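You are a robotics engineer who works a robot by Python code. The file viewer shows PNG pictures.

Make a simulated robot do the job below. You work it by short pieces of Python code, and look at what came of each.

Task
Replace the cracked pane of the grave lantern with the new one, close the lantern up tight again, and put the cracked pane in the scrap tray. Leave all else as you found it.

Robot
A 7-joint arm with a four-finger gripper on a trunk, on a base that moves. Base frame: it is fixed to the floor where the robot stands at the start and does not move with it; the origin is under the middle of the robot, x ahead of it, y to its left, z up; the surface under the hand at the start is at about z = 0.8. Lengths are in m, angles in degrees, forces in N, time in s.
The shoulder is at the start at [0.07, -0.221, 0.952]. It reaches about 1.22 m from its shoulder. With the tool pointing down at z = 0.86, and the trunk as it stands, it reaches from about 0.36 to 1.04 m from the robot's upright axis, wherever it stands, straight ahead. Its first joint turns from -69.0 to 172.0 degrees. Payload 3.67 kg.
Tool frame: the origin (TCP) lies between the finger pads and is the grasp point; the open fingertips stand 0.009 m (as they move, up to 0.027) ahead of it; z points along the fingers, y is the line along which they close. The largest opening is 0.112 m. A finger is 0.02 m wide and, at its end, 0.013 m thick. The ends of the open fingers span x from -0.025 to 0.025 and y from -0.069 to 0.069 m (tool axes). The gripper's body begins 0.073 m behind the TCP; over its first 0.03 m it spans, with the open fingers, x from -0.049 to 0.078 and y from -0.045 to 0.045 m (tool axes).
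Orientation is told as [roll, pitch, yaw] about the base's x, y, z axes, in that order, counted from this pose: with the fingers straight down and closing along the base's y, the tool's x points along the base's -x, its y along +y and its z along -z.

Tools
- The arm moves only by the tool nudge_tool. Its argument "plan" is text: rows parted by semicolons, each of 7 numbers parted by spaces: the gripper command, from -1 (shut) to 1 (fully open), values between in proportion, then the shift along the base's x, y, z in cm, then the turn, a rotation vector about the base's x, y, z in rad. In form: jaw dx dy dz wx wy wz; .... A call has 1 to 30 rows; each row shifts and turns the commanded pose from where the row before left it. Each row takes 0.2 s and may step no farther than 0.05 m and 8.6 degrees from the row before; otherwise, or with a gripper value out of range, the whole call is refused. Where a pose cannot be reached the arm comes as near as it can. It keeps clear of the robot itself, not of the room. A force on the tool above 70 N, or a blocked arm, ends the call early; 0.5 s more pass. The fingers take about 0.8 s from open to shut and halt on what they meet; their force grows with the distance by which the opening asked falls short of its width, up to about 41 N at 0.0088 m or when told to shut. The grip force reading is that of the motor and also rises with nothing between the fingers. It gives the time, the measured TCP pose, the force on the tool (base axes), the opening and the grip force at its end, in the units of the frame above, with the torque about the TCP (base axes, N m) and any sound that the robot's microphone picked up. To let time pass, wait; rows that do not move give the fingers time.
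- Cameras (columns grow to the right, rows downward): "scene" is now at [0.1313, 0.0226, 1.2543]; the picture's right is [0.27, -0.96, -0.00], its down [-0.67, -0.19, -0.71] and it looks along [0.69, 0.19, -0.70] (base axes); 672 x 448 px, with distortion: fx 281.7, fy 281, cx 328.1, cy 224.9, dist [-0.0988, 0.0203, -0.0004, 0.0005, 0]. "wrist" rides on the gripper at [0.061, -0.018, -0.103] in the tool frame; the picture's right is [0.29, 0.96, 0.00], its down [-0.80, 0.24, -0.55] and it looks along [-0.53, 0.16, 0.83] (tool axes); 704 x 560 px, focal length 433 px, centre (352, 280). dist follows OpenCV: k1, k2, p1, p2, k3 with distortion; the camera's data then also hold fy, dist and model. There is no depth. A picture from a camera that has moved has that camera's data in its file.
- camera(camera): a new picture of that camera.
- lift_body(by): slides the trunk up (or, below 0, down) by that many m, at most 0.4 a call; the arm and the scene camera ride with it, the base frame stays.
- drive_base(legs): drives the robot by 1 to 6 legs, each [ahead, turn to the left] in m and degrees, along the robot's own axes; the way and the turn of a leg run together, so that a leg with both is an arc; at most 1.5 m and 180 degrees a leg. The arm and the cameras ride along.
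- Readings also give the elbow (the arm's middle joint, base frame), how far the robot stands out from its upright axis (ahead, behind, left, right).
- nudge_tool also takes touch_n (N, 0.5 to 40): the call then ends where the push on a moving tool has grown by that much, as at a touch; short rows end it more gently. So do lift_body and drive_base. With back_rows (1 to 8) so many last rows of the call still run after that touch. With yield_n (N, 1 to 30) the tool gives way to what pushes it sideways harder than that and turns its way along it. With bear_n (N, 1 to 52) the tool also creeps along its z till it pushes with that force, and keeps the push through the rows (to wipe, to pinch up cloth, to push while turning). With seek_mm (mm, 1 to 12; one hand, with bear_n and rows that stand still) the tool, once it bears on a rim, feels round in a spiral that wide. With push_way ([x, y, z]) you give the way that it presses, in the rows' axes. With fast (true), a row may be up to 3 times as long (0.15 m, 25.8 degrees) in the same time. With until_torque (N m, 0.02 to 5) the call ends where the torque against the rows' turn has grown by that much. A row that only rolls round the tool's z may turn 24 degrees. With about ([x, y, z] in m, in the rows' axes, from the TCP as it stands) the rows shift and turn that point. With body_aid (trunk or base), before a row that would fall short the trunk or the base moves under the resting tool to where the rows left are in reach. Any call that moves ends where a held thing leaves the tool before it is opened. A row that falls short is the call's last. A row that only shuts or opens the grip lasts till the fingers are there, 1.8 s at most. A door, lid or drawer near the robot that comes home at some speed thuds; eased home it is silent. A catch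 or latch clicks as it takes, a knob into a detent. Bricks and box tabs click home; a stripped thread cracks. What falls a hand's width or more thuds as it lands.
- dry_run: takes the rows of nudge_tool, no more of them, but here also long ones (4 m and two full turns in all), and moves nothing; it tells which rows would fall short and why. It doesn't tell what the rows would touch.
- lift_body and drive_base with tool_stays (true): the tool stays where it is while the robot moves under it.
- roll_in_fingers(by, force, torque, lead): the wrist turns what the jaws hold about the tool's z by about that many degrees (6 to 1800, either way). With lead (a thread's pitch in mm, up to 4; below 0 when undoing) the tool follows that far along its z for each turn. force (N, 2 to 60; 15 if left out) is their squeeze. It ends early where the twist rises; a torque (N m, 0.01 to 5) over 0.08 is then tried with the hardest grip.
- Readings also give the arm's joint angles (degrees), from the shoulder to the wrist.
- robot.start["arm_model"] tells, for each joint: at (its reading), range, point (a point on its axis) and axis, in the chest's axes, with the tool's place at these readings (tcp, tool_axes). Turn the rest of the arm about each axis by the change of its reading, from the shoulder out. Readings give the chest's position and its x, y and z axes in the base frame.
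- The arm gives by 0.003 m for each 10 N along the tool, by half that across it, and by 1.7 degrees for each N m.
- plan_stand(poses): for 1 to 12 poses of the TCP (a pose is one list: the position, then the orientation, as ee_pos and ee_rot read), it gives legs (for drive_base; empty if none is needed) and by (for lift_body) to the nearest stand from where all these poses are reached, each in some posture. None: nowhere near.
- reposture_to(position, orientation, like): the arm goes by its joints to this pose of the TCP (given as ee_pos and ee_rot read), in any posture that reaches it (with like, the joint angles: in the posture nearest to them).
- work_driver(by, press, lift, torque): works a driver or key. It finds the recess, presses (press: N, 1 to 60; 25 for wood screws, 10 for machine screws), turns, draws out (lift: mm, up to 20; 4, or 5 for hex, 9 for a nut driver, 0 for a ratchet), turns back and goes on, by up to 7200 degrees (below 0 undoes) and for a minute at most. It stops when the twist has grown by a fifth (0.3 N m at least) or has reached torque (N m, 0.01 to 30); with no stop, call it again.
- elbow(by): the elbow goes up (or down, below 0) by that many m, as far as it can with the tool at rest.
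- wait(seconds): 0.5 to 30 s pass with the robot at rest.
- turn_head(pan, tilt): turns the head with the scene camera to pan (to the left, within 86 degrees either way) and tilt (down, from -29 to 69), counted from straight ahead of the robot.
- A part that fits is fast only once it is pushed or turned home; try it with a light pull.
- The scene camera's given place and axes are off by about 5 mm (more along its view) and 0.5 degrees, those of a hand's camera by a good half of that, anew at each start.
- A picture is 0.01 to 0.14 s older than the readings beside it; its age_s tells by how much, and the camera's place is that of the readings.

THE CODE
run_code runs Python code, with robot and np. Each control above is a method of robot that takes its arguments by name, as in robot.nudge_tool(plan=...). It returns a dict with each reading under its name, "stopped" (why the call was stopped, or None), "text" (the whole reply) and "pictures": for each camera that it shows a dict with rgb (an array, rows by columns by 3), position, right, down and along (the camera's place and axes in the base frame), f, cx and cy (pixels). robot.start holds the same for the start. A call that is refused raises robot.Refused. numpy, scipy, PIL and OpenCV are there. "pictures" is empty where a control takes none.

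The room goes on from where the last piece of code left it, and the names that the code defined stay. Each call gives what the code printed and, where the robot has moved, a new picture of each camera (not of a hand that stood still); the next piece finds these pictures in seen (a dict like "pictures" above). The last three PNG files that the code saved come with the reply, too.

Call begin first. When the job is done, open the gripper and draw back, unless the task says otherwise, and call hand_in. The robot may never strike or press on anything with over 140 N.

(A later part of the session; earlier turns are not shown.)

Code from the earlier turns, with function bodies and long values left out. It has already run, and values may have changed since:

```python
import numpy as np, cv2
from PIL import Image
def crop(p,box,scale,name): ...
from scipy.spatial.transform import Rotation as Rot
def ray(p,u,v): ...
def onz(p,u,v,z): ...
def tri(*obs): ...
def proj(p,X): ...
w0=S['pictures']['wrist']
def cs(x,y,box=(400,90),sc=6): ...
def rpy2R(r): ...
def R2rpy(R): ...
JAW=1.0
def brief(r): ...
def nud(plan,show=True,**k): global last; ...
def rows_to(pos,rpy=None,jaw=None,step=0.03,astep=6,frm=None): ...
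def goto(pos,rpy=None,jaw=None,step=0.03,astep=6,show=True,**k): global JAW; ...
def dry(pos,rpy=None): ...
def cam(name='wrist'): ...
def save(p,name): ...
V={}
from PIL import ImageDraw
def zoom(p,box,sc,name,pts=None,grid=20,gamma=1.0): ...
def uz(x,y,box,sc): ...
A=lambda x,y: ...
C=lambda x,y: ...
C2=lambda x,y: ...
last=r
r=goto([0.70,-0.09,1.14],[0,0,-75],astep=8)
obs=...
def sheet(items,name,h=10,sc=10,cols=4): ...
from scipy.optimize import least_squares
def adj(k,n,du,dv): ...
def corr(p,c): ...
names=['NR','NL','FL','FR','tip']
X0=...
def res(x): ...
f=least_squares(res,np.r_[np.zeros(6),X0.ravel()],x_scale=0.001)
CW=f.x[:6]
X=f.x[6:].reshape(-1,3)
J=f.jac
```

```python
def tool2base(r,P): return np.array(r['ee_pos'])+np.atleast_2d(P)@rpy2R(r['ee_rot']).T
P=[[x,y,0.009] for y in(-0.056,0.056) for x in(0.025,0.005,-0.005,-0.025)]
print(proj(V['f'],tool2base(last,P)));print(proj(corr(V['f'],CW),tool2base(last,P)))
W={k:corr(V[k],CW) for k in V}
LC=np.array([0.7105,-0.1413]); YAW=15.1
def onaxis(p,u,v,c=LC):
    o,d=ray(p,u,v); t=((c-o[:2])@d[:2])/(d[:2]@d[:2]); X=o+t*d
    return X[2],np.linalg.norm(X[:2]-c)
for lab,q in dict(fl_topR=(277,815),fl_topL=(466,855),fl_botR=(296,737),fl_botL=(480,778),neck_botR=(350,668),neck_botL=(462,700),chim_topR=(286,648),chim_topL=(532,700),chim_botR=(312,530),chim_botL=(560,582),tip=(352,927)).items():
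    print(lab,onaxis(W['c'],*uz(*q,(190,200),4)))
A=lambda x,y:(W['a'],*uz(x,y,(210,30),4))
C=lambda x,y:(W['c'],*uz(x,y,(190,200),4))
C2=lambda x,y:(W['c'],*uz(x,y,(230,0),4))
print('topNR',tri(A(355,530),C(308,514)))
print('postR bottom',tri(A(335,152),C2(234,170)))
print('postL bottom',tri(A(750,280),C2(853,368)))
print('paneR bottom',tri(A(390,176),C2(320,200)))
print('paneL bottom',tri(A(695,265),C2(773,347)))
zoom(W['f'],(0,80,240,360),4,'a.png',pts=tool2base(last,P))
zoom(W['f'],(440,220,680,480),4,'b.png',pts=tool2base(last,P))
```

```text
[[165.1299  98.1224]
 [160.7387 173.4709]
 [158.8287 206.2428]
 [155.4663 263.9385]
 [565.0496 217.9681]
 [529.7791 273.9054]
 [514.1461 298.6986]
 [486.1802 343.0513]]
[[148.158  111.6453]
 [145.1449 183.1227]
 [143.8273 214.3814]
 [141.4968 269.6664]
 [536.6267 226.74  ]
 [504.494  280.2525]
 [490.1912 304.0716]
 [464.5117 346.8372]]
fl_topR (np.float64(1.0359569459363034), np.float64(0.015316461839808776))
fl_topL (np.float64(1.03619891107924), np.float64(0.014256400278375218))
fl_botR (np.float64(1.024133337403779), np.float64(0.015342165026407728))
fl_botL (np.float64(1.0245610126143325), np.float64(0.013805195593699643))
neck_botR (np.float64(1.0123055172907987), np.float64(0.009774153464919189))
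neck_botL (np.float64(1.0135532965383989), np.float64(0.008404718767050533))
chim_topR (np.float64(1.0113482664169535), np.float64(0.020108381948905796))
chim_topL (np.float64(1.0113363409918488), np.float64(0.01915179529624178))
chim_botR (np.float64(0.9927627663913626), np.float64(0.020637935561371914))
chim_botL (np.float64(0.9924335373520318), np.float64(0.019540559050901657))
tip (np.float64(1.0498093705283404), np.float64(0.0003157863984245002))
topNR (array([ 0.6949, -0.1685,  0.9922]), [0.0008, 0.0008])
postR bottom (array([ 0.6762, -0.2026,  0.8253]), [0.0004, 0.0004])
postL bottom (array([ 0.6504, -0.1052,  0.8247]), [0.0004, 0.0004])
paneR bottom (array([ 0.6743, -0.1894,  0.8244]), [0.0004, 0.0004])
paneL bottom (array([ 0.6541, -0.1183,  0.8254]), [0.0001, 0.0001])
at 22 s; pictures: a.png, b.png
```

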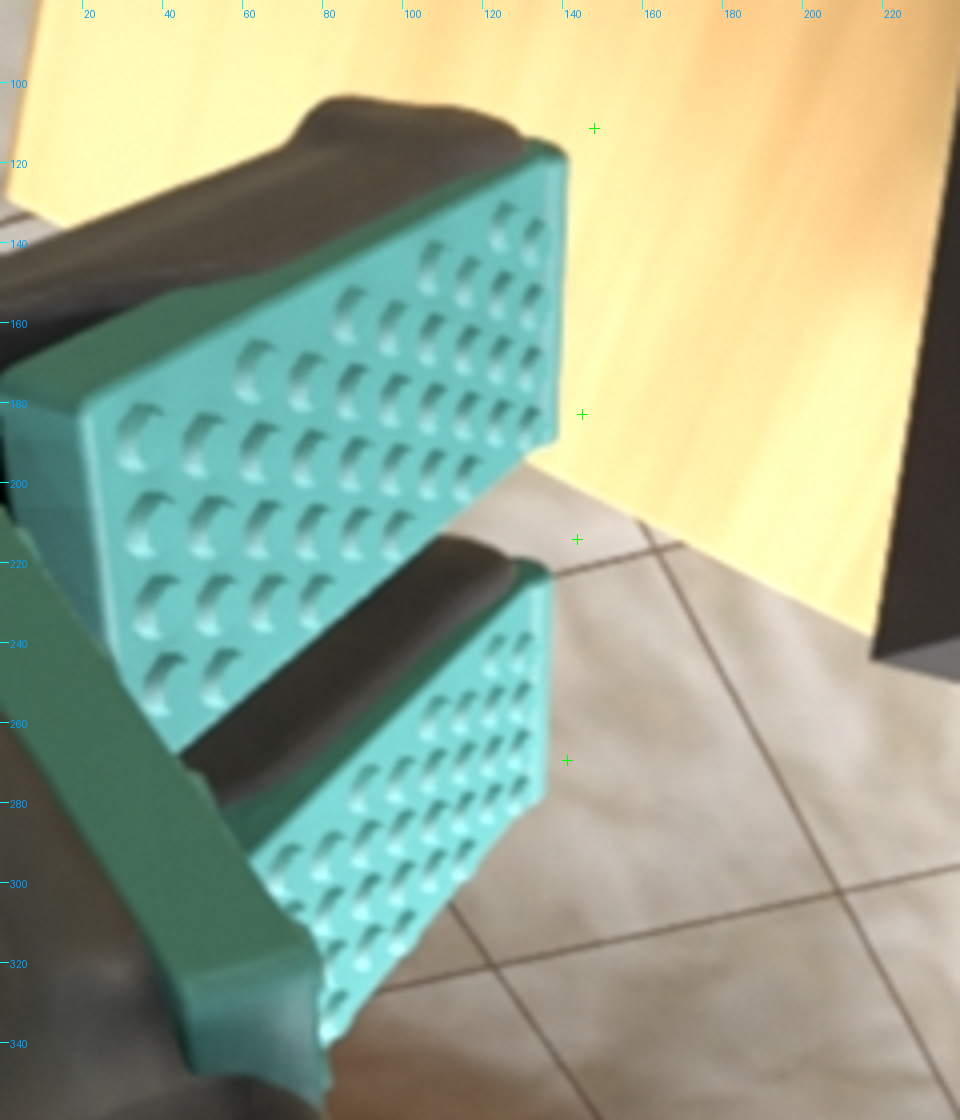

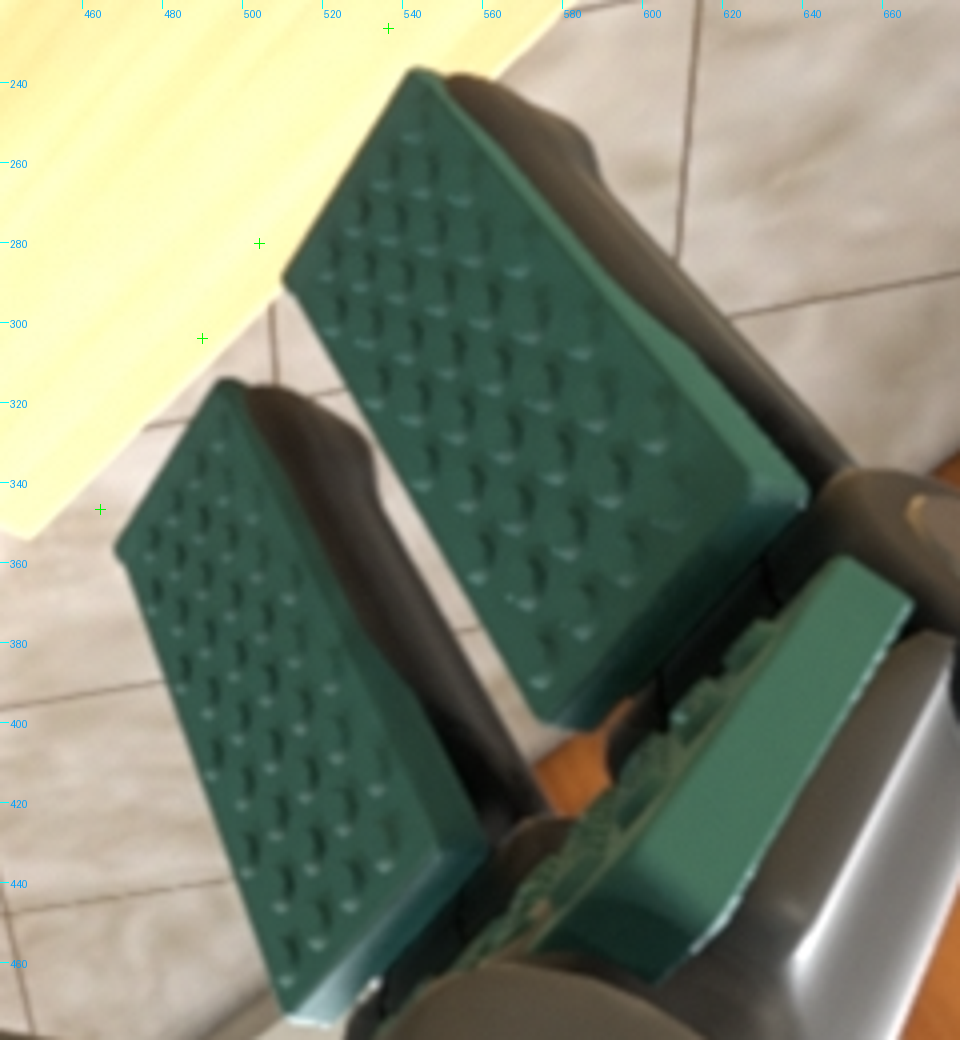

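```python
r=goto([0.70,0.0,1.14],[0,0,0],astep=8)
dry([0.75,0.30,1.12],[0,0,0])
r=goto([0.75,0.30,1.12],[0,0,0])
def wc(k=None):
    p=cam(); q=corr(p,CW); q['ee']=(np.array(last['ee_pos']),rpy2R(last['ee_rot']))
    if k: V[k]=p;W[k]=q
    return q
wc('g');print(r['joint angles'])
poses=[[0.71,-0.14,1.04,0,0,15],[0.66,-0.155,1.15,0,0,105],[0.95,0.38,0.95,0,0,0],[0.95,0.38,1.1,0,0,0],[0.59,0.25,0.85,70,0,90]]
print(robot.plan_stand(poses=poses)['text'])
```

```text
pos [ 0.6991 -0.0009  1.1405] rot [-0.2, -0.2, -0.2] F [-0.1, 0.3, 0.0] T [-0.01, 0.01, -0.01] open 0.1119 ff 0.1 stop None
every row is in reach
pos [0.751  0.3001 1.1187] rot [0.1, 0.2, 0.1] F [-0.3, 0.0, -0.8] T [0.01, 0.01, 0.0] open 0.1119 ff 0.0 stop None
[124.9, -9.3, 64.2, 63.0, -44.6, -82.3, 60.7]
legs: [[0.0, 56.3], [0.2704, 0.0], [0.0, -41.3]]
by: 0.0
at 27 s; pictures: scene, wrist
```

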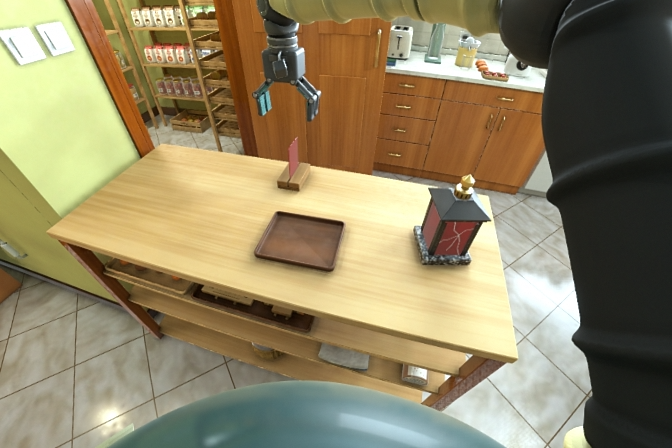

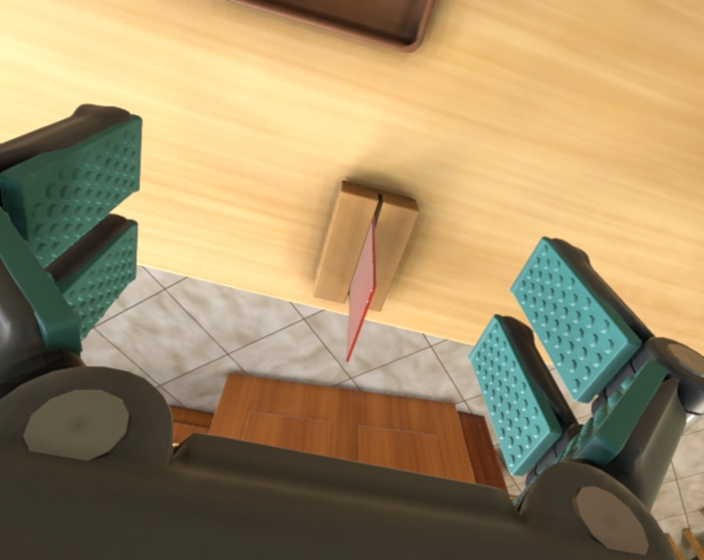

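```python
r=goto([0.62,0.1,1.16],[0,0,0]); wc('h'); save(V['h'],'a.png')
r=goto([0.56,-0.15,1.2],[0,0,0])
r=robot.turn_head(pan=80,tilt=50); last=r
print(r['text'])
```

```text
pos [0.6204 0.0995 1.1612] rot [0.3, 0.0, 0.1] F [0.6, 0.3, 0.3] T [0.0, 0.04, 0.01] open 0.1119 ff 0.1 stop None
pos [ 0.5571 -0.1476  1.197 ] rot [-0.1, -0.2, 0.1] F [-1.0, 0.7, 0.1] T [-0.02, -0.01, -0.02] open 0.1119 ff 0.1 stop None
t: 33.4
ee_pos: [0.5569, -0.1485, 1.1969]
ee_rot: [-0.1, -0.2, 0.1]
ft_force: [-1.0, -0.4, -0.1]
wrist_torque: [-0.01, 0.01, -0.02]
opening: 0.1119
finger_force: 0.1
joint angles: [148.6, 43.0, 58.6, 117.3, -48.8, -85.0, 60.5]
elbow: [0.2939, -0.5543, 1.4343]
trunk travel left (down, up): [-0.55, 0.29]
robot x, y, heading: [0.0012, 0.0021, -0.1]
stands out: [0.612, 0.28, 0.3, 0.646]
chest position: [0.0005, 0.0006, 1.1015]
chest axes: [[1.0, 0.0, -0.0001], [0.0, 1.0, 0.0004], [0.0001, -0.0004, 1.0]]
head pan, tilt: [80.0, 50.1]
at 33 s; pictures: scene, wrist, a.png
```

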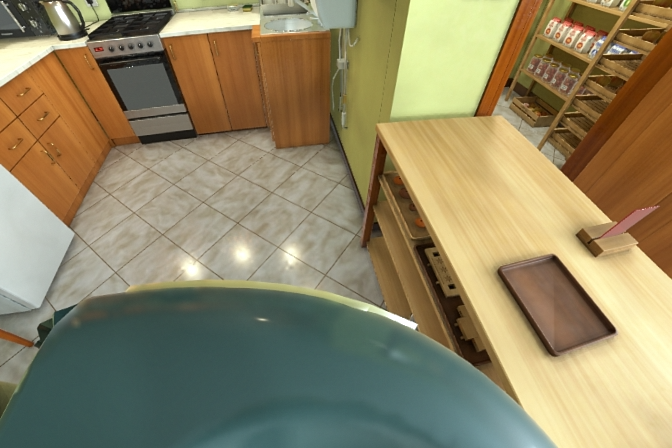

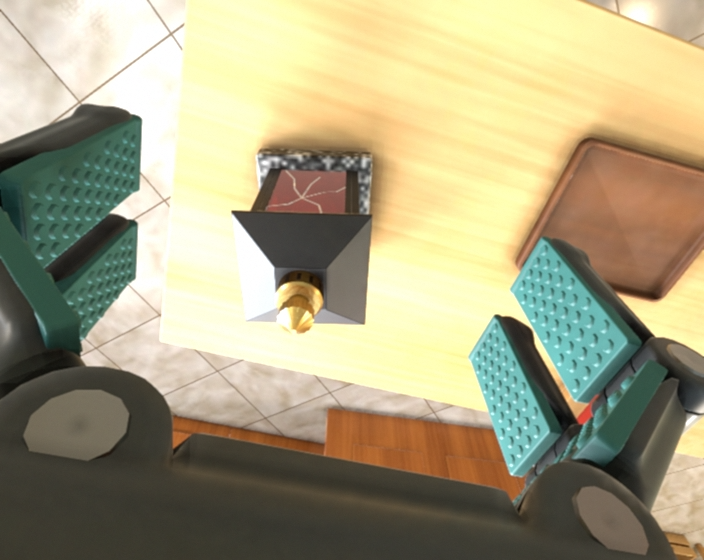

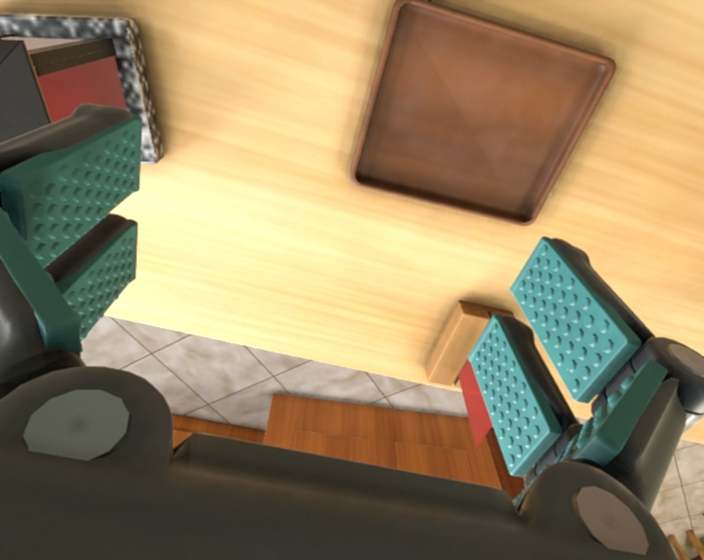

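```python
r=robot.drive_base(legs=[[0,88],[0.25,0],[0,-88]]); last=r
print(r['text'])
r=robot.turn_head(pan=-8,tilt=42); last=r
```

```text
t: 42.6
ee_pos: [0.5678, 0.0891, 1.1971]
ee_rot: [-0.3, -0.2, -0.7]
ft_force: [0.2, 0.3, -0.9]
wrist_torque: [-0.04, 0.0, 0.01]
opening: 0.1119
finger_force: 0.0
joint angles: [148.8, 42.7, 58.3, 117.2, -48.7, -85.1, 60.3]
elbow: [0.2999, -0.3087, 1.4363]
trunk travel left (down, up): [-0.551, 0.289]
robot x, y, heading: [0.0097, 0.2467, -0.8]
stands out: [0.613, 0.28, 0.3, 0.644]
chest position: [0.0126, 0.2474, 1.1042]
chest axes: [[0.9999, -0.0148, -0.0003], [0.0148, 0.9999, 0.0001], [0.0003, -0.0001, 1.0]]
head pan, tilt: [80.0, 50.1]
at 45 s; pictures: scene, wrist
```

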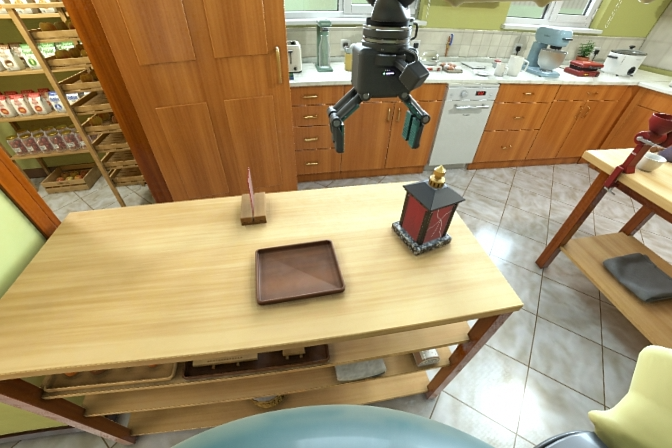

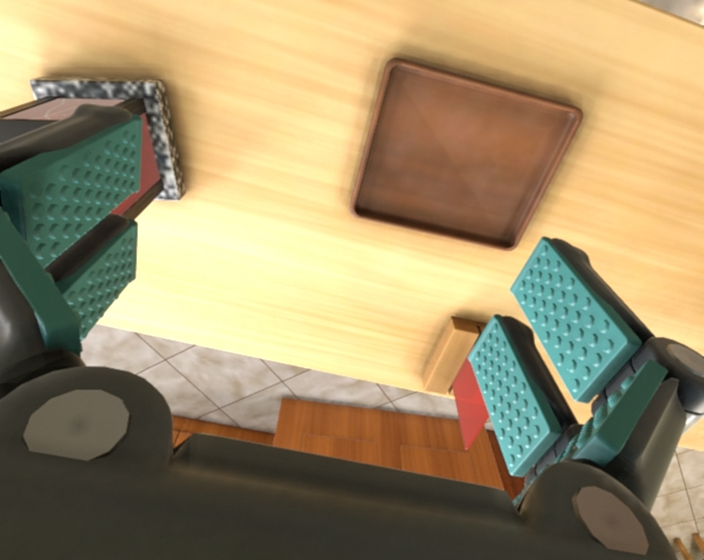

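```python
def jawfor(w): return float(np.clip(2*w/0.112-1,-1,1))
def setjaw(j,n=3,show=True):
    global JAW; JAW=j
    return nud([[j,0,0,0,0,0,0]]*n,show=show)
r=goto([0.58,0.05,1.17],[0,0,0])
ims=[]
for w in (0.06,0.04,0.028,0.015,0.0):
    r=setjaw(jawfor(w)); q=wc('j%d'%(w*1000)); q['open']=r['opening']
    P=[[x,s*r['opening']/2,z] for s in(-1,1) for x in(0.025,) for z in (0.015,0.02,0.025,0.03)]
    zoom(q,(220,80,480,300),2,'t.png',pts=tool2base(last,P)); ims.append(Image.open('t.png').copy())
im=Image.new('RGB',(520*3,440*2))
for i,t in enumerate(ims): im.paste(t,(520*(i%3),440*(i//3)))
im.save('a.png'); import os; os.remove('t.png')
```

```text
pos [0.5805 0.0525 1.1713] rot [0.0, -0.1, 0.2] F [0.5, -0.4, 0.0] T [-0.01, 0.0, 0.01] open 0.1119 ff 0.1 stop None
pos [0.58   0.0513 1.1705] rot [0.1, 0.0, 0.2] F [-0.3, 0.2, 0.2] T [-0.02, 0.01, -0.01] open 0.0598 ff 0.0 stop None
pos [0.5808 0.0509 1.1701] rot [0.1, 0.0, 0.2] F [-0.3, 0.1, -0.9] T [0.01, 0.02, 0.01] open 0.04 ff 0.0 stop None
pos [0.5791 0.0506 1.1716] rot [0.1, 0.0, 0.2] F [0.3, 0.6, -1.1] T [0.0, 0.0, 0.0] open 0.0279 ff 0.0 stop None
pos [0.5812 0.0516 1.1728] rot [0.2, 0.0, 0.0] F [0.5, 0.4, 0.3] T [-0.01, 0.0, 0.02] open 0.0151 ff 0.1 stop None
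pos [0.5802 0.0516 1.1705] rot [0.2, 0.0, 0.0] F [1.2, 0.0, -0.9] T [0.02, 0.0, 0.02] open 0.0 ff 33.1 stop None
at 51 s; pictures: scene, wrist, a.png
```

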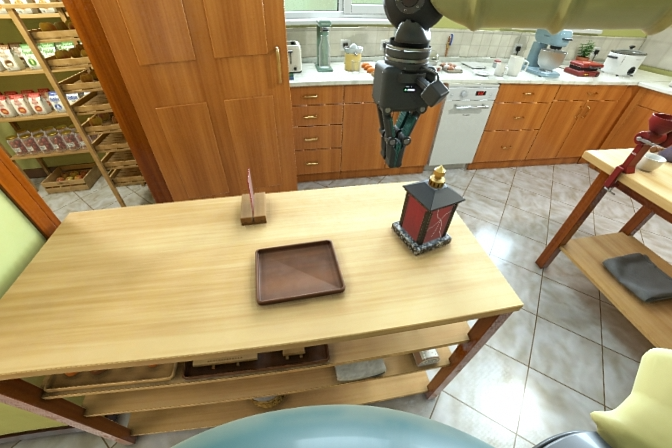

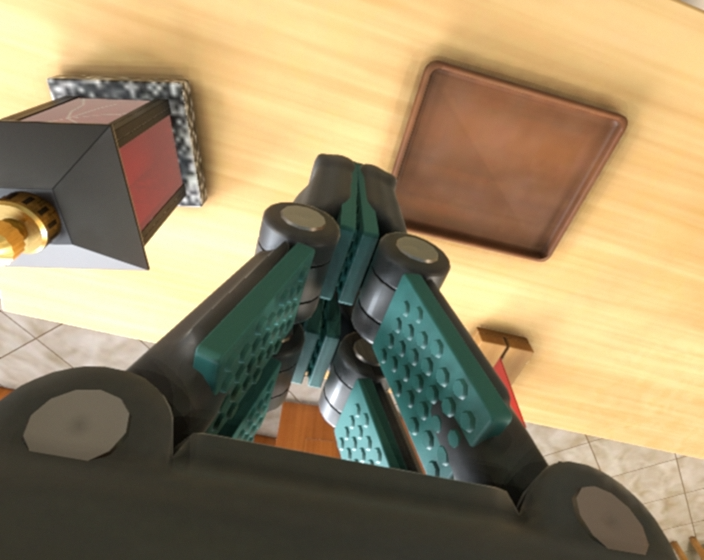

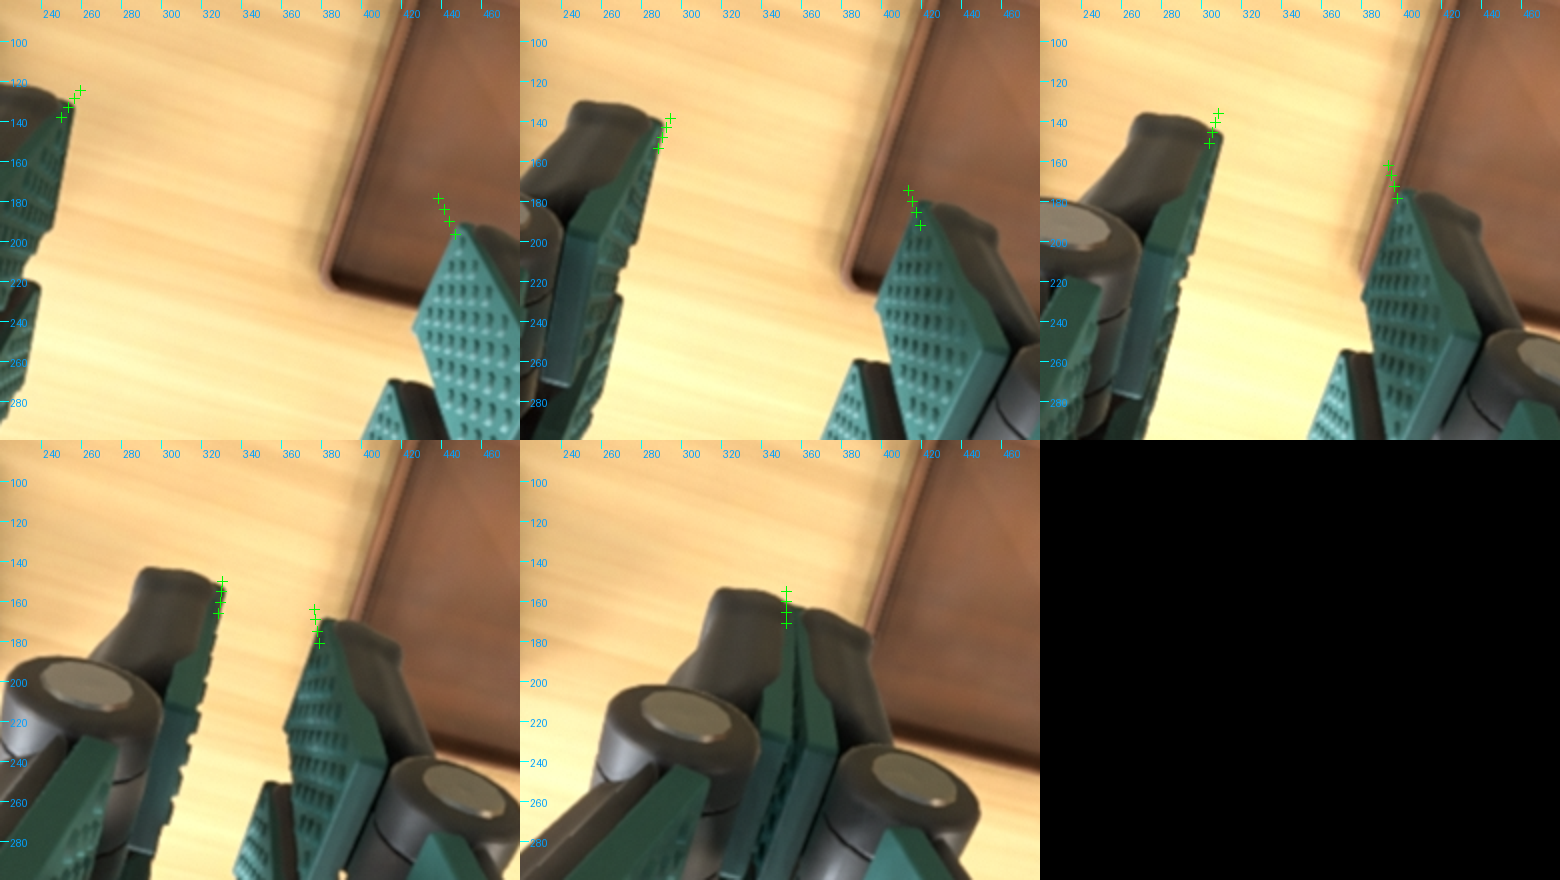

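```python
print('corner',tri((W['0'],208,327),(W['f'],446,353)))
setjaw(jawfor(0.02),show=False)
r=goto([0.60,0.03,1.0],[0,0,0])
r=goto([0.60,0.03,0.85],[0,0,0])
r=nud([[JAW,0,0,-0.2,0,0,0]]*20,touch_n=3)
print(r['text'])
r=robot.wait(seconds=0.5);last=r;brief(r)
r=goto([0.60,0.03,0.87],[0,0,0])
```

```text
corner (array([ 1.0056, -0.3136,  0.8   ]), [0.0014, 0.0014])
pos [0.5984 0.0278 0.9976] rot [-0.4, 0.4, 0.1] F [0.0, -0.5, 0.4] T [0.01, -0.01, 0.0] open 0.02 ff 0.1 stop None
pos [0.5985 0.0301 0.8505] rot [0.1, -0.2, -0.3] F [0.0, 0.2, -0.6] T [-0.01, -0.03, 0.01] open 0.02 ff 0.1 stop None
pos [0.6015 0.0306 0.8275] rot [0.1, -0.2, -0.3] F [-0.3, 1.0, 0.8] T [0.01, 0.04, -0.02] open 0.02 ff 0.0 stop stopped in row 14: the force on the tool changed by as much as was asked; the commanded pose now lies on the row's line, as far along as the tool got
t: 58.7
ee_pos: [0.6015, 0.0306, 0.8275]
ee_rot: [0.1, -0.2, -0.3]
ft_force: [-0.3, 1.0, 0.8]
wrist_torque: [0.01, 0.04, -0.02]
opening: 0.02
finger_force: 0.0
joint angles: [124.6, 45.4, 40.8, 125.7, -82.3, -58.3, 67.3]
elbow: [0.4019, -0.3348, 1.2938]
joints allow a turn about the tool's z of: [210.0, -240.0]
trunk travel left (down, up): [-0.55, 0.29]
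robot x, y, heading: [0.0097, 0.2467, -0.8]
stands out: [0.65, 0.28, 0.3, 0.67]
chest position: [0.0127, 0.2464, 1.1014]
chest axes: [[0.9999, -0.0137, -0.0001], [0.0137, 0.9999, 0.0004], [0.0001, -0.0004, 1.0]]
head pan, tilt: [-7.9, 41.9]
stopped in row 14: the force on the tool changed by as much as was asked; the commanded pose now lies on the row's line, as far along as the tool got
pos [0.6003 0.0311 0.8266] rot [0.0, -0.3, -0.3] F [0.5, -0.7, 1.8] T [0.0, 0.01, -0.01] open 0.02 ff 0.2 stop None
pos [0.5984 0.0279 0.8698] rot [0.3, -0.1, 0.2] F [0.2, -0.4, 0.2] T [0.0, -0.02, 0.02] open 0.02 ff 0.0 stop None
at 60 s; pictures: scene, wrist
```

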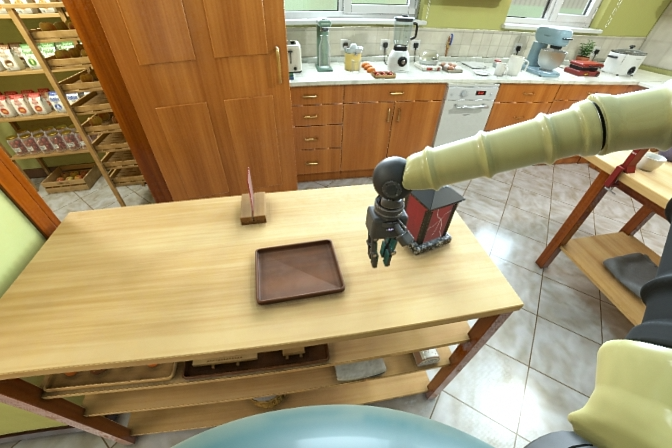

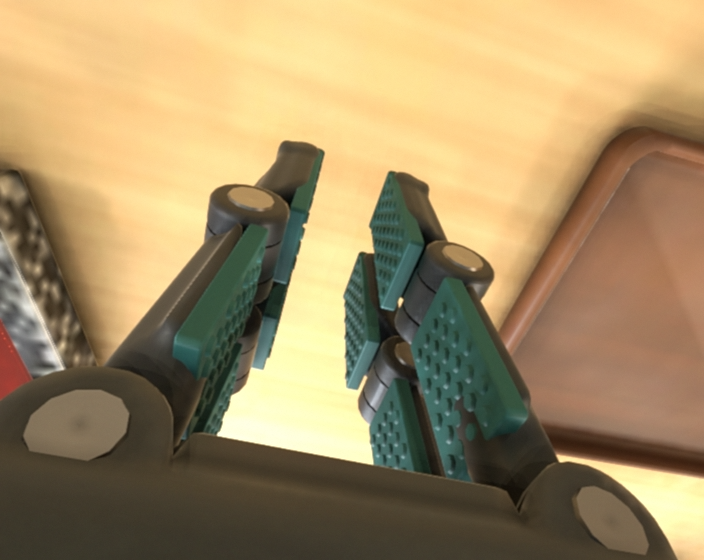

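```python
r=goto([0.60,0.03,1.15],[0,0,0],jaw=jawfor(0.06))
L=[]
for i in range(8):
    r=nud([[JAW,0,0,0.05*(-1)**i,0,0,0]],show=False); L.append(list(r['ee_pos'])+list(r['ee_rot']))
L=np.array(L);print(L);print(L.std(0))
L=[]
for i in range(4):
    r=nud([[JAW,0,0,0,0,0,0]],show=False); L.append(list(r['ee_pos'])+list(r['ee_rot']))
print(np.array(L))
```

```text
pos [0.6018 0.0301 1.1501] rot [0.3, -0.1, 0.2] F [-0.3, -0.3, 0.1] T [0.02, 0.01, 0.0] open 0.06 ff 0.1 stop None
[[ 0.6015  0.0304  1.1504  0.3    -0.1     0.2   ]
 [ 0.6014  0.0303  1.1504  0.3    -0.1     0.2   ]
 [ 0.6032  0.0313  1.1508  0.3    -0.1     0.2   ]
 [ 0.6032  0.0313  1.1508  0.3    -0.1     0.2   ]
 [ 0.6022  0.0312  1.1496  0.3    -0.1     0.2   ]
 [ 0.6009  0.0322  1.15    0.3    -0.1     0.2   ]
 [ 0.601   0.0323  1.15    0.3    -0.1     0.2   ]
 [ 0.6009  0.0322  1.15    0.3    -0.1     0.2   ]]
[0.0009 0.0007 0.0004 0.     0.     0.    ]
[[ 0.6009  0.0322  1.15    0.3    -0.1     0.2   ]
 [ 0.6009  0.0322  1.15    0.3    -0.1     0.2   ]
 [ 0.6009  0.0322  1.15    0.3    -0.1     0.2   ]
 [ 0.6009  0.0322  1.15    0.3    -0.1     0.2   ]]
at 67 s; pictures: scene, wrist
```

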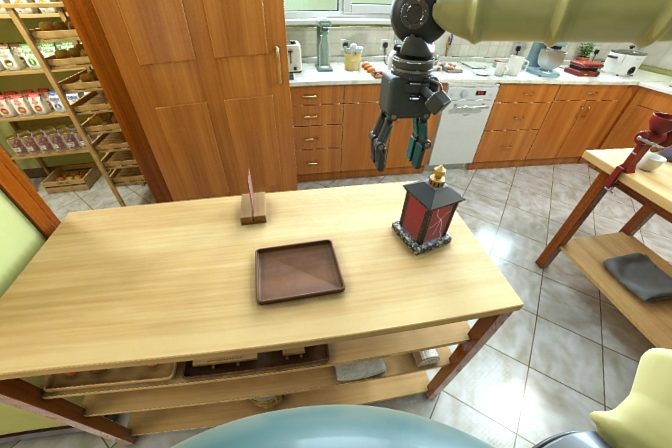

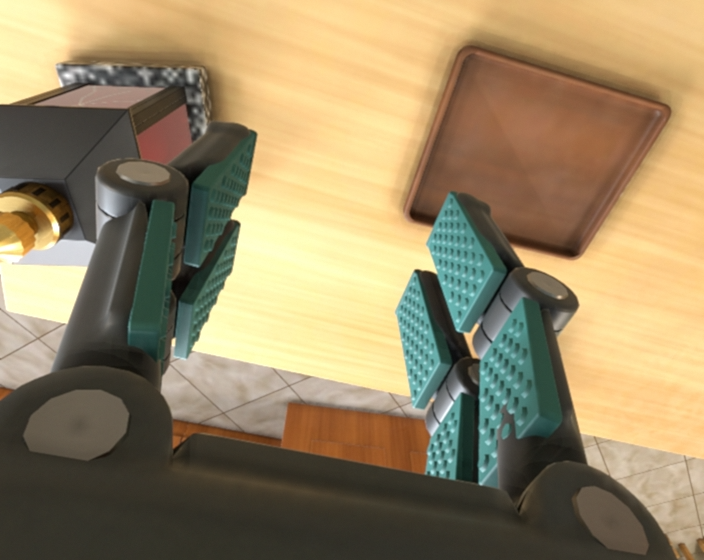

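```python
class T: pass
T.p=np.array([0.6018,0.0313,1.1502]);T.R=rpy2R([0.2,-0.1,0.1]);T.n=4;T.nr=1;T.lastp=None;T.lastr=None
def resync(r=None):
    r=r or last
    T.p=np.array(r['ee_pos'],float);T.R=rpy2R(r['ee_rot']);T.n=1;T.nr=1
def brief(r):
    print('cmd',T.p,np.round(R2rpy(T.R),1),'| pos',np.array(r['ee_pos']),'rot',r['ee_rot'],'F',r['ft_force'],'T',r['wrist_torque'],'open',r['opening'],'ff',r['finger_force'],'stop',r['stopped'])
def nud(plan,show=True,fuse=True,**k):
    global last,JAW
    rows=np.array(plan,float)
    s='; '.join(' '.join('%.5f'%x for x in row) for row in rows)
    r=robot.nudge_tool(plan=s,**k); last=r; JAW=float(rows[-1,0])
    special=any(a in k for a in('yield_n','bear_n','seek_mm'))
    if r['stopped'] or special:
        if r['stopped'] and not special and np.abs(rows[:,4:]).max()==0:
            u=rows[:,1:4].sum(0);u/=np.linalg.norm(u)+1e-12
            T.p=T.p+u*(u@(np.array(r['ee_pos'])-T.p)); T.n=min(T.n,4)
        else: resync(r)
    else:
        ab=None if 'about' not in k else T.R.T@np.array(k['about'])
        for row in rows:
            dR=Rot.from_rotvec(row[4:]).as_matrix()
            if ab is not None: T.p=T.p+T.R@ab-dR@T.R@ab
            T.p=T.p+row[1:4]/100;T.R=dR@T.R
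        e=np.array(r['ee_pos'])-T.p; w=Rot.from_matrix(rpy2R(r['ee_rot'])@T.R.T).as_rotvec()
        if np.linalg.norm(e)>0.005 or np.linalg.norm(w)>0.025: print('  !! off by',e,np.degrees(w))
        elif fuse and np.linalg.norm(r['ft_force'])<5:
            if np.linalg.norm(rows[:,1:4].sum(0))>0.2:
                T.n=min(T.n+1,10);T.p=T.p+e/T.n
            if np.linalg.norm(rows[:,4:].sum(0))>0.01 or np.linalg.norm(rows[:,1:4].sum(0))>3:
                T.nr=min(T.nr+1,10);T.R=Rot.from_rotvec(w/T.nr).as_matrix()@T.R
    if show: brief(r)
    known=('t:','ee_','ft_force','wrist_t','opening','finger_f','joint','elbow','trunk','robot x','stands','chest','head')
    for l in r['text'].split('\n'):
        if not l.startswith(known) and l!=r['stopped'] and (show or 'mean' not in l): print('  >>',l)
    return r
def rows_to(pos,rpy=None,jaw=None,step=0.03,astep=6):
    Rb=T.R if rpy is None else (rpy2R(rpy) if np.ndim(rpy)==1 else rpy)
    d=np.array(pos)-T.p; w=Rot.from_matrix(Rb@T.R.T).as_rotvec()
    n=int(max(1,np.ceil(np.linalg.norm(d)/step),np.ceil(np.degrees(np.linalg.norm(w))/astep)))
    j=JAW if jaw is None else jaw
    return [[j,*(d*100/n),*(w/n)] for i in range(n)]
def wc(k=None):
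    p=cam(); q=corr(p,CW); pe,Re=np.array(last['ee_pos']),rpy2R(last['ee_rot'])
    q['ee']=(pe,Re); q['cmd']=(T.p.copy(),T.R.copy())
    if k: V[k]=p;W[k]=q
    return q
def filt(q):
    pe,Re=q['ee'];pc,Rc=q['cmd'];D=Rc@Re.T;o=dict(q)
    o['position']=pc+D@(q['position']-pe)
    for a in('right','down','along'): o[a]=D@q[a]
    o['ee']=q['cmd']
    return o
goto([0.64,-0.05,1.15],[0,0,15],jaw=1.0)
goto([0.67,-0.15,1.13],[0,0,15]);wc('k')
goto([0.72,-0.18,1.13],[0,0,105],astep=8);wc('l');save(V['l'],'a.png')
goto([0.70,-0.10,1.13],[0,0,15],astep=8)
goto([0.70,-0.10,1.13],[0,0,-75],astep=8);wc('m');save(V['m'],'b.png')
goto([0.70,-0.14,1.11],[0,0,15],astep=8);wc('n')
for k in 'klmn':
    pr=proj(W[k],X)
    obs[k]={n:tuple(pr[i]) for i,n in enumerate(names)}
sheet([(V[k],obs[k][n],k+n) for k in 'klmn' for n in names],'c.png',cols=5)
```

```text
cmd [ 0.6402 -0.0501  1.1501] [ 0.1  0.1 14.9] | pos [ 0.6408 -0.0504  1.1504] rot [0.2, 0.2, 14.9] F [0.2, 0.2, 0.6] T [-0.01, 0.0, 0.01] open 0.1115 ff 0.0 stop None
cmd [ 0.67 -0.15  1.13] [-0.1 -0.  14.9] | pos [ 0.6702 -0.15    1.1297] rot [-0.2, -0.1, 14.8] F [0.1, 0.6, -0.5] T [0.02, -0.01, 0.01] open 0.1115 ff 0.0 stop None
cmd [ 0.7202 -0.18    1.13  ] [ -0.1  -0.1 105. ] | pos [ 0.7211 -0.1803  1.1301] rot [-0.3, -0.2, 105.2] F [0.5, -0.3, 0.3] T [0.01, 0.02, -0.02] open 0.1115 ff 0.1 stop None
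cmd [ 0.6998 -0.0998  1.13  ] [-0.1  0.1 15. ] | pos [ 0.6988 -0.0983  1.1298] rot [-0.4, 0.3, 14.9] F [-0.6, -0.1, 0.9] T [-0.01, 0.03, 0.0] open 0.1115 ff 0.0 stop None
cmd [ 0.7  -0.1   1.13] [ -0.   0. -75.] | pos [ 0.6995 -0.0989  1.13  ] rot [-0.2, 0.1, -75.0] F [0.1, -0.1, 0.3] T [-0.01, -0.02, -0.03] open 0.1115 ff 0.1 stop None
cmd [ 0.7    -0.1399  1.11  ] [-0.  0. 15.] | pos [ 0.6997 -0.139   1.1098] rot [0.0, 0.1, 15.3] F [0.3, 0.1, 0.6] T [-0.01, -0.04, -0.01] open 0.1115 ff 0.1 stop None
at 80 s; pictures: scene, wrist, a.png, b.png, c.png
```

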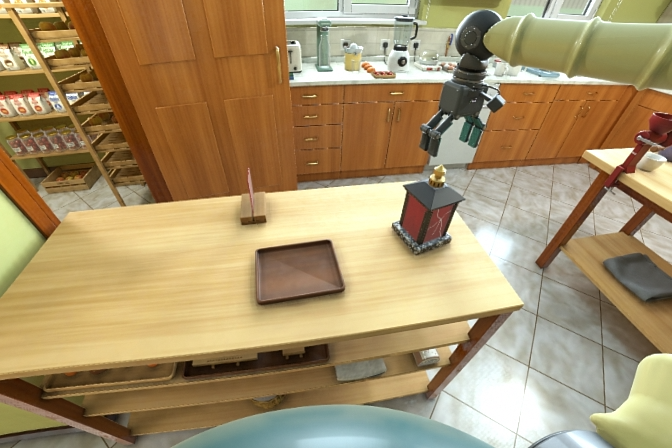

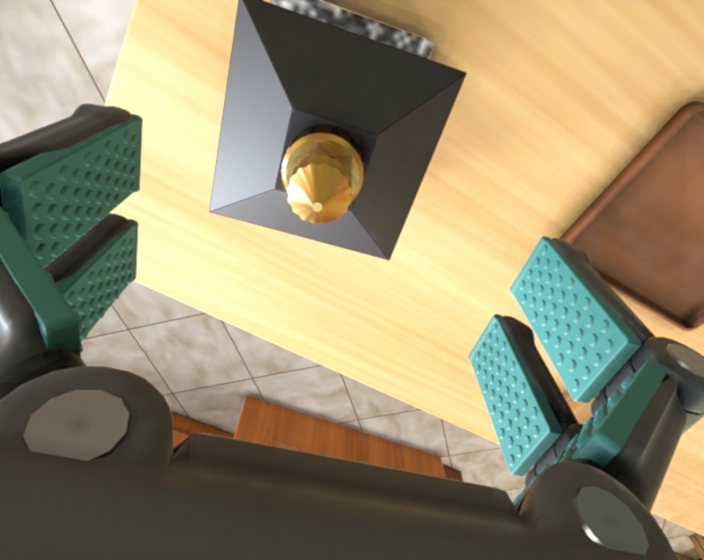

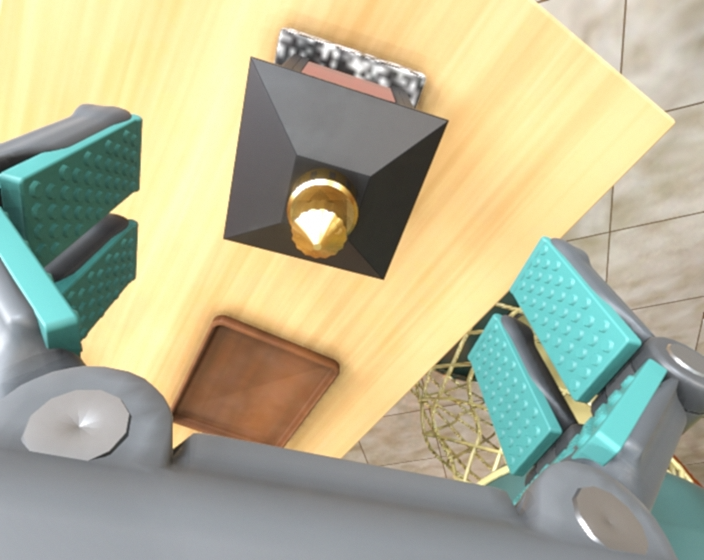

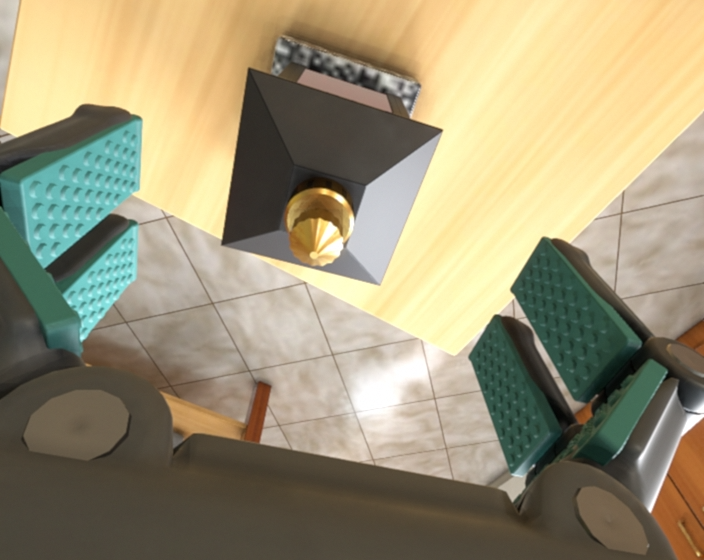

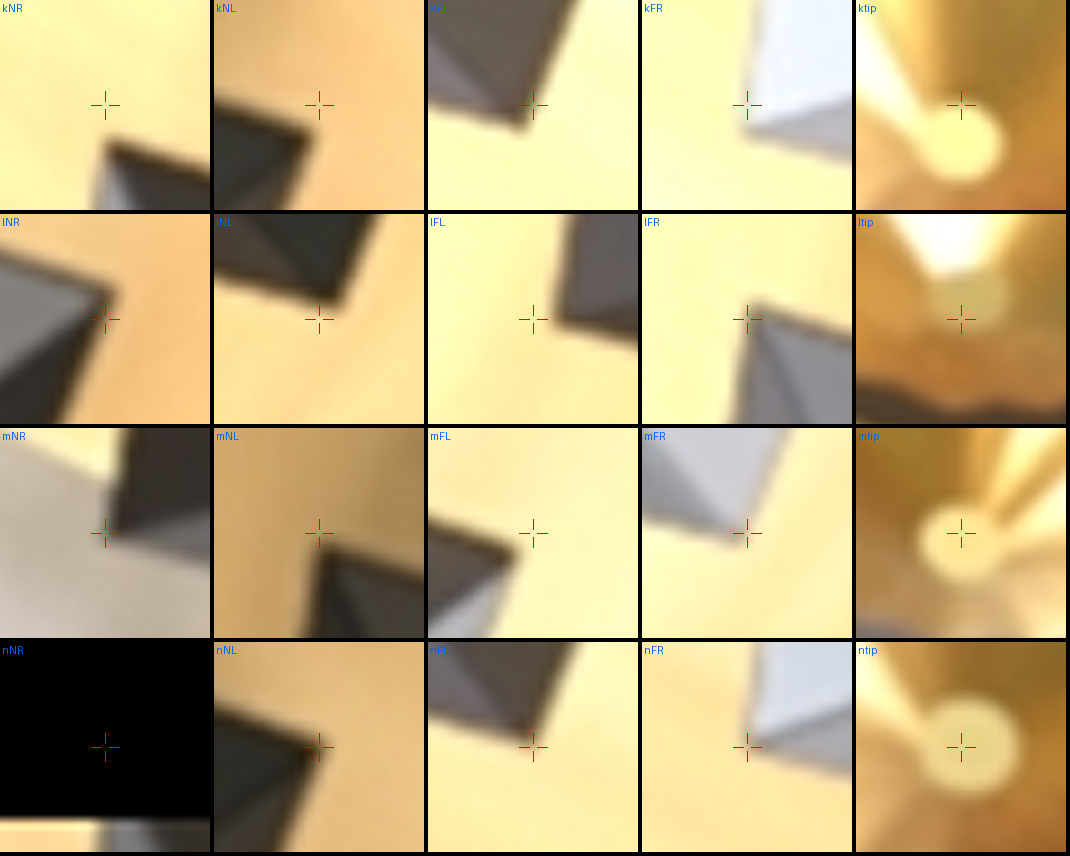

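```python
for k,l in dict(k=[(0.1,3.3),(-0.4,2.6),(-0.7,2.6),(-0.5,2.6),(0,3.7)],l=[(1.2,-3.2),(2.2,-0.9),(2,0.7),(0.3,-1.7),(0.9,-2.2)],m=[(-0.1,0.7),(-0.2,0.9),(-1.2,1.5),(-0.6,1.4),(0.3,1)],n=[(0,0),(0.9,-0.5),(-0.1,-0.1),(0,0.1),(0.8,-0.1)]).items():
    for n,d in zip(names,l): adj(k,n,*d)
del obs['n']['NR']
# nominal mount in the tool frame
ms=[]
for k in 'klmn':
    pe,Re=W[k]['ee'];p=V[k]
    ms.append(np.r_[Re.T@(p['position']-pe),Re.T@p['right'],Re.T@p['down'],Re.T@p['along']])
print(np.array(ms));ms=np.mean(ms,0)
MOUNT=dict(position=ms[:3],right=ms[3:6],down=ms[6:9],along=ms[9:],f=433.,cx=352.,cy=280.)
fobs=np.array([(141.3,117.5),(139,189.5),(137.5,222),(135.5,279),(542.5,236.5),(509.8,289),(495,314.3),(468,356.8)])
keys=list(obs)
def pert(q,e):
    o=dict(q);D=Rot.from_rotvec(e[3:]).as_matrix();c=q['position']+0.12*q['along']
    o['position']=c+e[:3]+D@(q['position']-c)
    for a in('right','down','along'):o[a]=D@q[a]
    return o
def base(k):
    if k in 'klmn':
        q=dict(V[k]);q['ee']=W[k]['ee'];q['cmd']=W[k]['cmd'];return filt(q)
    return V[k]
B={k:base(k) for k in keys}
def model(l):
    cx,cy,yaw,z,h,zt=l;Rz=Rot.from_euler('z',yaw).as_matrix()
    P=np.array([[-h,-h,0],[-h,h,0],[h,h,0],[h,-h,0]])@Rz.T+[cx,cy,z]
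    return np.vstack([P,[cx,cy,zt]])
def res(x):
    c=x[:6];Xm=model(x[6:12]);zp,xo,xi,yo=x[12:16];E=x[16:].reshape(-1,6);o=[]
    for k,e in zip(keys,E):
        q=pert(corr(B[k],c),e)
        for n,uv in obs[k].items(): o+=list((proj(q,Xm[names.index(n)])[0]-uv)/0.5)
        s=0.0005 if k in 'klmn' else 0.0009
        o+=list(e[:3]/s)+list(e[3:]/0.0025)
    P=[[a,y,zp] for y in(-yo,yo) for a in(xo,xi,-xi,-xo)]
    o+=list((proj(corr(MOUNT,c),np.array(P))-fobs).ravel()/1.0)
    return np.r_[o,c[:3]/0.004,c[3:]/0.005,(zp-0.009)/0.001,(xo-0.025)/0.001,(xi-0.005)/0.001,(yo-0.056)/0.0007]
f=least_squares(res,np.r_[CW,0.7105,-0.1413,0.263,0.965,0.06,1.049,0.009,0.025,0.005,0.056,np.zeros(6*len(keys))],x_scale=0.001)
sd=np.sqrt(np.diag(np.linalg.inv(f.jac.T@f.jac)))
print(f.x[:16],np.degrees(f.x[8]));print(sd[:16]);print(np.std(f.fun));print(f.x[16:].reshape(-1,6)*1000);print(f.fun[-26:])
```

```text
[[ 0.0594 -0.0178 -0.1047  0.2881  0.9576 -0.0007 -0.798   0.2397 -0.5528
  -0.5293  0.1599  0.8333]
 [ 0.061  -0.0183 -0.1037  0.2898  0.9571 -0.0009 -0.7963  0.2406 -0.5552
  -0.5311  0.1616  0.8317]
 [ 0.0606 -0.0182 -0.1045  0.2866  0.958  -0.0013 -0.7978  0.2378 -0.554
  -0.5304  0.1599  0.8325]
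 [ 0.0595 -0.0168 -0.1039  0.2877  0.9577  0.0003 -0.7994  0.2404 -0.5505
  -0.5274  0.1582  0.8349]]
[ 0.0051 -0.0033 -0.0006  0.0024  0.0027 -0.0034  0.7108 -0.1421  0.2649
  0.9637  0.0595  1.0468  0.0088  0.0249  0.0051  0.0562] 15.175997577731899
[0.0003 0.0006 0.0013 0.0014 0.0015 0.0014 0.0003 0.0003 0.002  0.0008
 0.0003 0.0009 0.0009 0.0003 0.0002 0.0005]
0.5768824033503519
[[ 0.2528  0.6625  0.2238  0.3195 -0.6803  0.9296]
 [-0.0826 -0.961   0.7369  1.7196  0.1542 -0.7298]
 [-0.0313  0.1942 -0.1265  0.2973 -0.2009  0.1614]
 [ 0.0434  0.9852  0.3364  1.0853 -0.6306  0.273 ]
 [ 0.5503 -0.3539  0.7079  0.391  -0.98    0.9373]
 [-0.8137 -1.6122  0.1363 -1.8611  3.0696  0.848 ]
 [ 0.6585 -1.1748 -0.5231  0.0293  0.8197 -1.1647]
 [-0.472  -0.7537 -0.454  -1.4392  1.5404 -1.446 ]
 [ 0.2312  0.5721 -0.0866  2.1957 -2.5944 -4.052 ]
 [ 0.0815  0.4362 -0.0173  2.1463  1.4511  0.4204]
 [-0.019   0.4429  0.0975  1.2678  1.2524  3.2161]]
[-0.0324  0.1973 -0.3339  0.5496 -0.0119  0.8091 -0.0107 -0.6008  0.2664
 -0.9146 -0.0325  0.2218 -0.4572 -0.3319  0.2914 -0.1628  1.2635 -0.8305
 -0.1457  0.481   0.5362 -0.6808 -0.1817 -0.128   0.1284  0.2538]
at 80 s; pictures: none, as the robot has not moved
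```

```python
for k in ['j60','j40','j28','j15','j0']:
    print(V[k]['position'],V[k]['along'],W[k]['ee'][0],V[k]['position']-W[k]['ee'][0])
for k in 'klmn':
    pe,Re=W[k]['cmd'];p=V[k]
    print(np.r_[Re.T@(p['position']-pe),Re.T@p['right'],Re.T@p['along']])
B={k:V[k] for k in keys}
f=least_squares(res,f.x,x_scale=0.001)
print(f.x[:16],np.degrees(f.x[8]));print(np.std(f.fun));print(f.x[16:].reshape(-1,6)*1000)
```

```text
[0.5197 0.0338 1.2758] [ 0.5299  0.1613 -0.8326] [0.58   0.0513 1.1705] [-0.0603 -0.0175  0.1053]
[0.5194 0.0318 1.2752] [ 0.5303  0.1627 -0.8321] [0.5808 0.0509 1.1701] [-0.0614 -0.0191  0.1051]
[0.5204 0.0335 1.2744] [ 0.5303  0.1629 -0.8321] [0.5791 0.0506 1.1716] [-0.0587 -0.0171  0.1028]
[0.5202 0.0331 1.2755] [ 0.531   0.1645 -0.8313] [0.5812 0.0516 1.1728] [-0.061  -0.0185  0.1027]
[0.5191 0.0338 1.2752] [ 0.5308  0.1621 -0.8319] [0.5802 0.0516 1.1705] [-0.0611 -0.0178  0.1047]
[ 0.0594 -0.0175 -0.1045  0.2858  0.9582  0.0018 -0.5306  0.1568  0.833 ]
[ 0.0618 -0.0189 -0.1037  0.2923  0.9563  0.0036 -0.5329  0.1598  0.831 ]
[ 0.0616 -0.0181 -0.1047  0.2866  0.958   0.001  -0.5292  0.1574  0.8338]
[ 0.0593 -0.0162 -0.1038  0.292   0.9564 -0.0001 -0.5254  0.1606  0.8357]
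[ 0.0048 -0.0033 -0.0002  0.0019  0.0043 -0.0036  0.7109 -0.1416  0.2665
  0.9634  0.0595  1.0465  0.0086  0.0248  0.0051  0.0559] 15.271308307624249
0.5573353141557115
[[ 0.1666  0.7576  0.209  -0.0764 -0.7416  1.373 ]
 [-0.1746 -0.9647  0.5765  1.4012  0.301  -0.5866]
 [-0.1252  0.2596 -0.3975  0.1403  0.0936  0.2807]
 [ 0.0068  1.1734  0.2513  1.1279 -0.6933  0.6927]
 [ 0.808  -0.2855  0.6973  0.3436 -1.7279  1.3083]
 [-0.3382 -1.234   0.0938 -1.132   2.3446  1.1206]
 [ 0.5291 -0.5771 -0.5769  0.3769  1.4946 -0.7389]
 [-0.7591 -0.4681 -0.3627 -0.7149  2.645   0.4682]
 [-0.2492  0.6381 -0.1086  1.1403 -0.4936 -5.2379]
 [ 0.5186  0.1573  0.0478  1.0192 -0.3328  0.9199]
 [ 0.2204 -0.0586  0.1601  0.1187  0.0475  0.7951]]
at 80 s; pictures: none, as the robot has not moved
```

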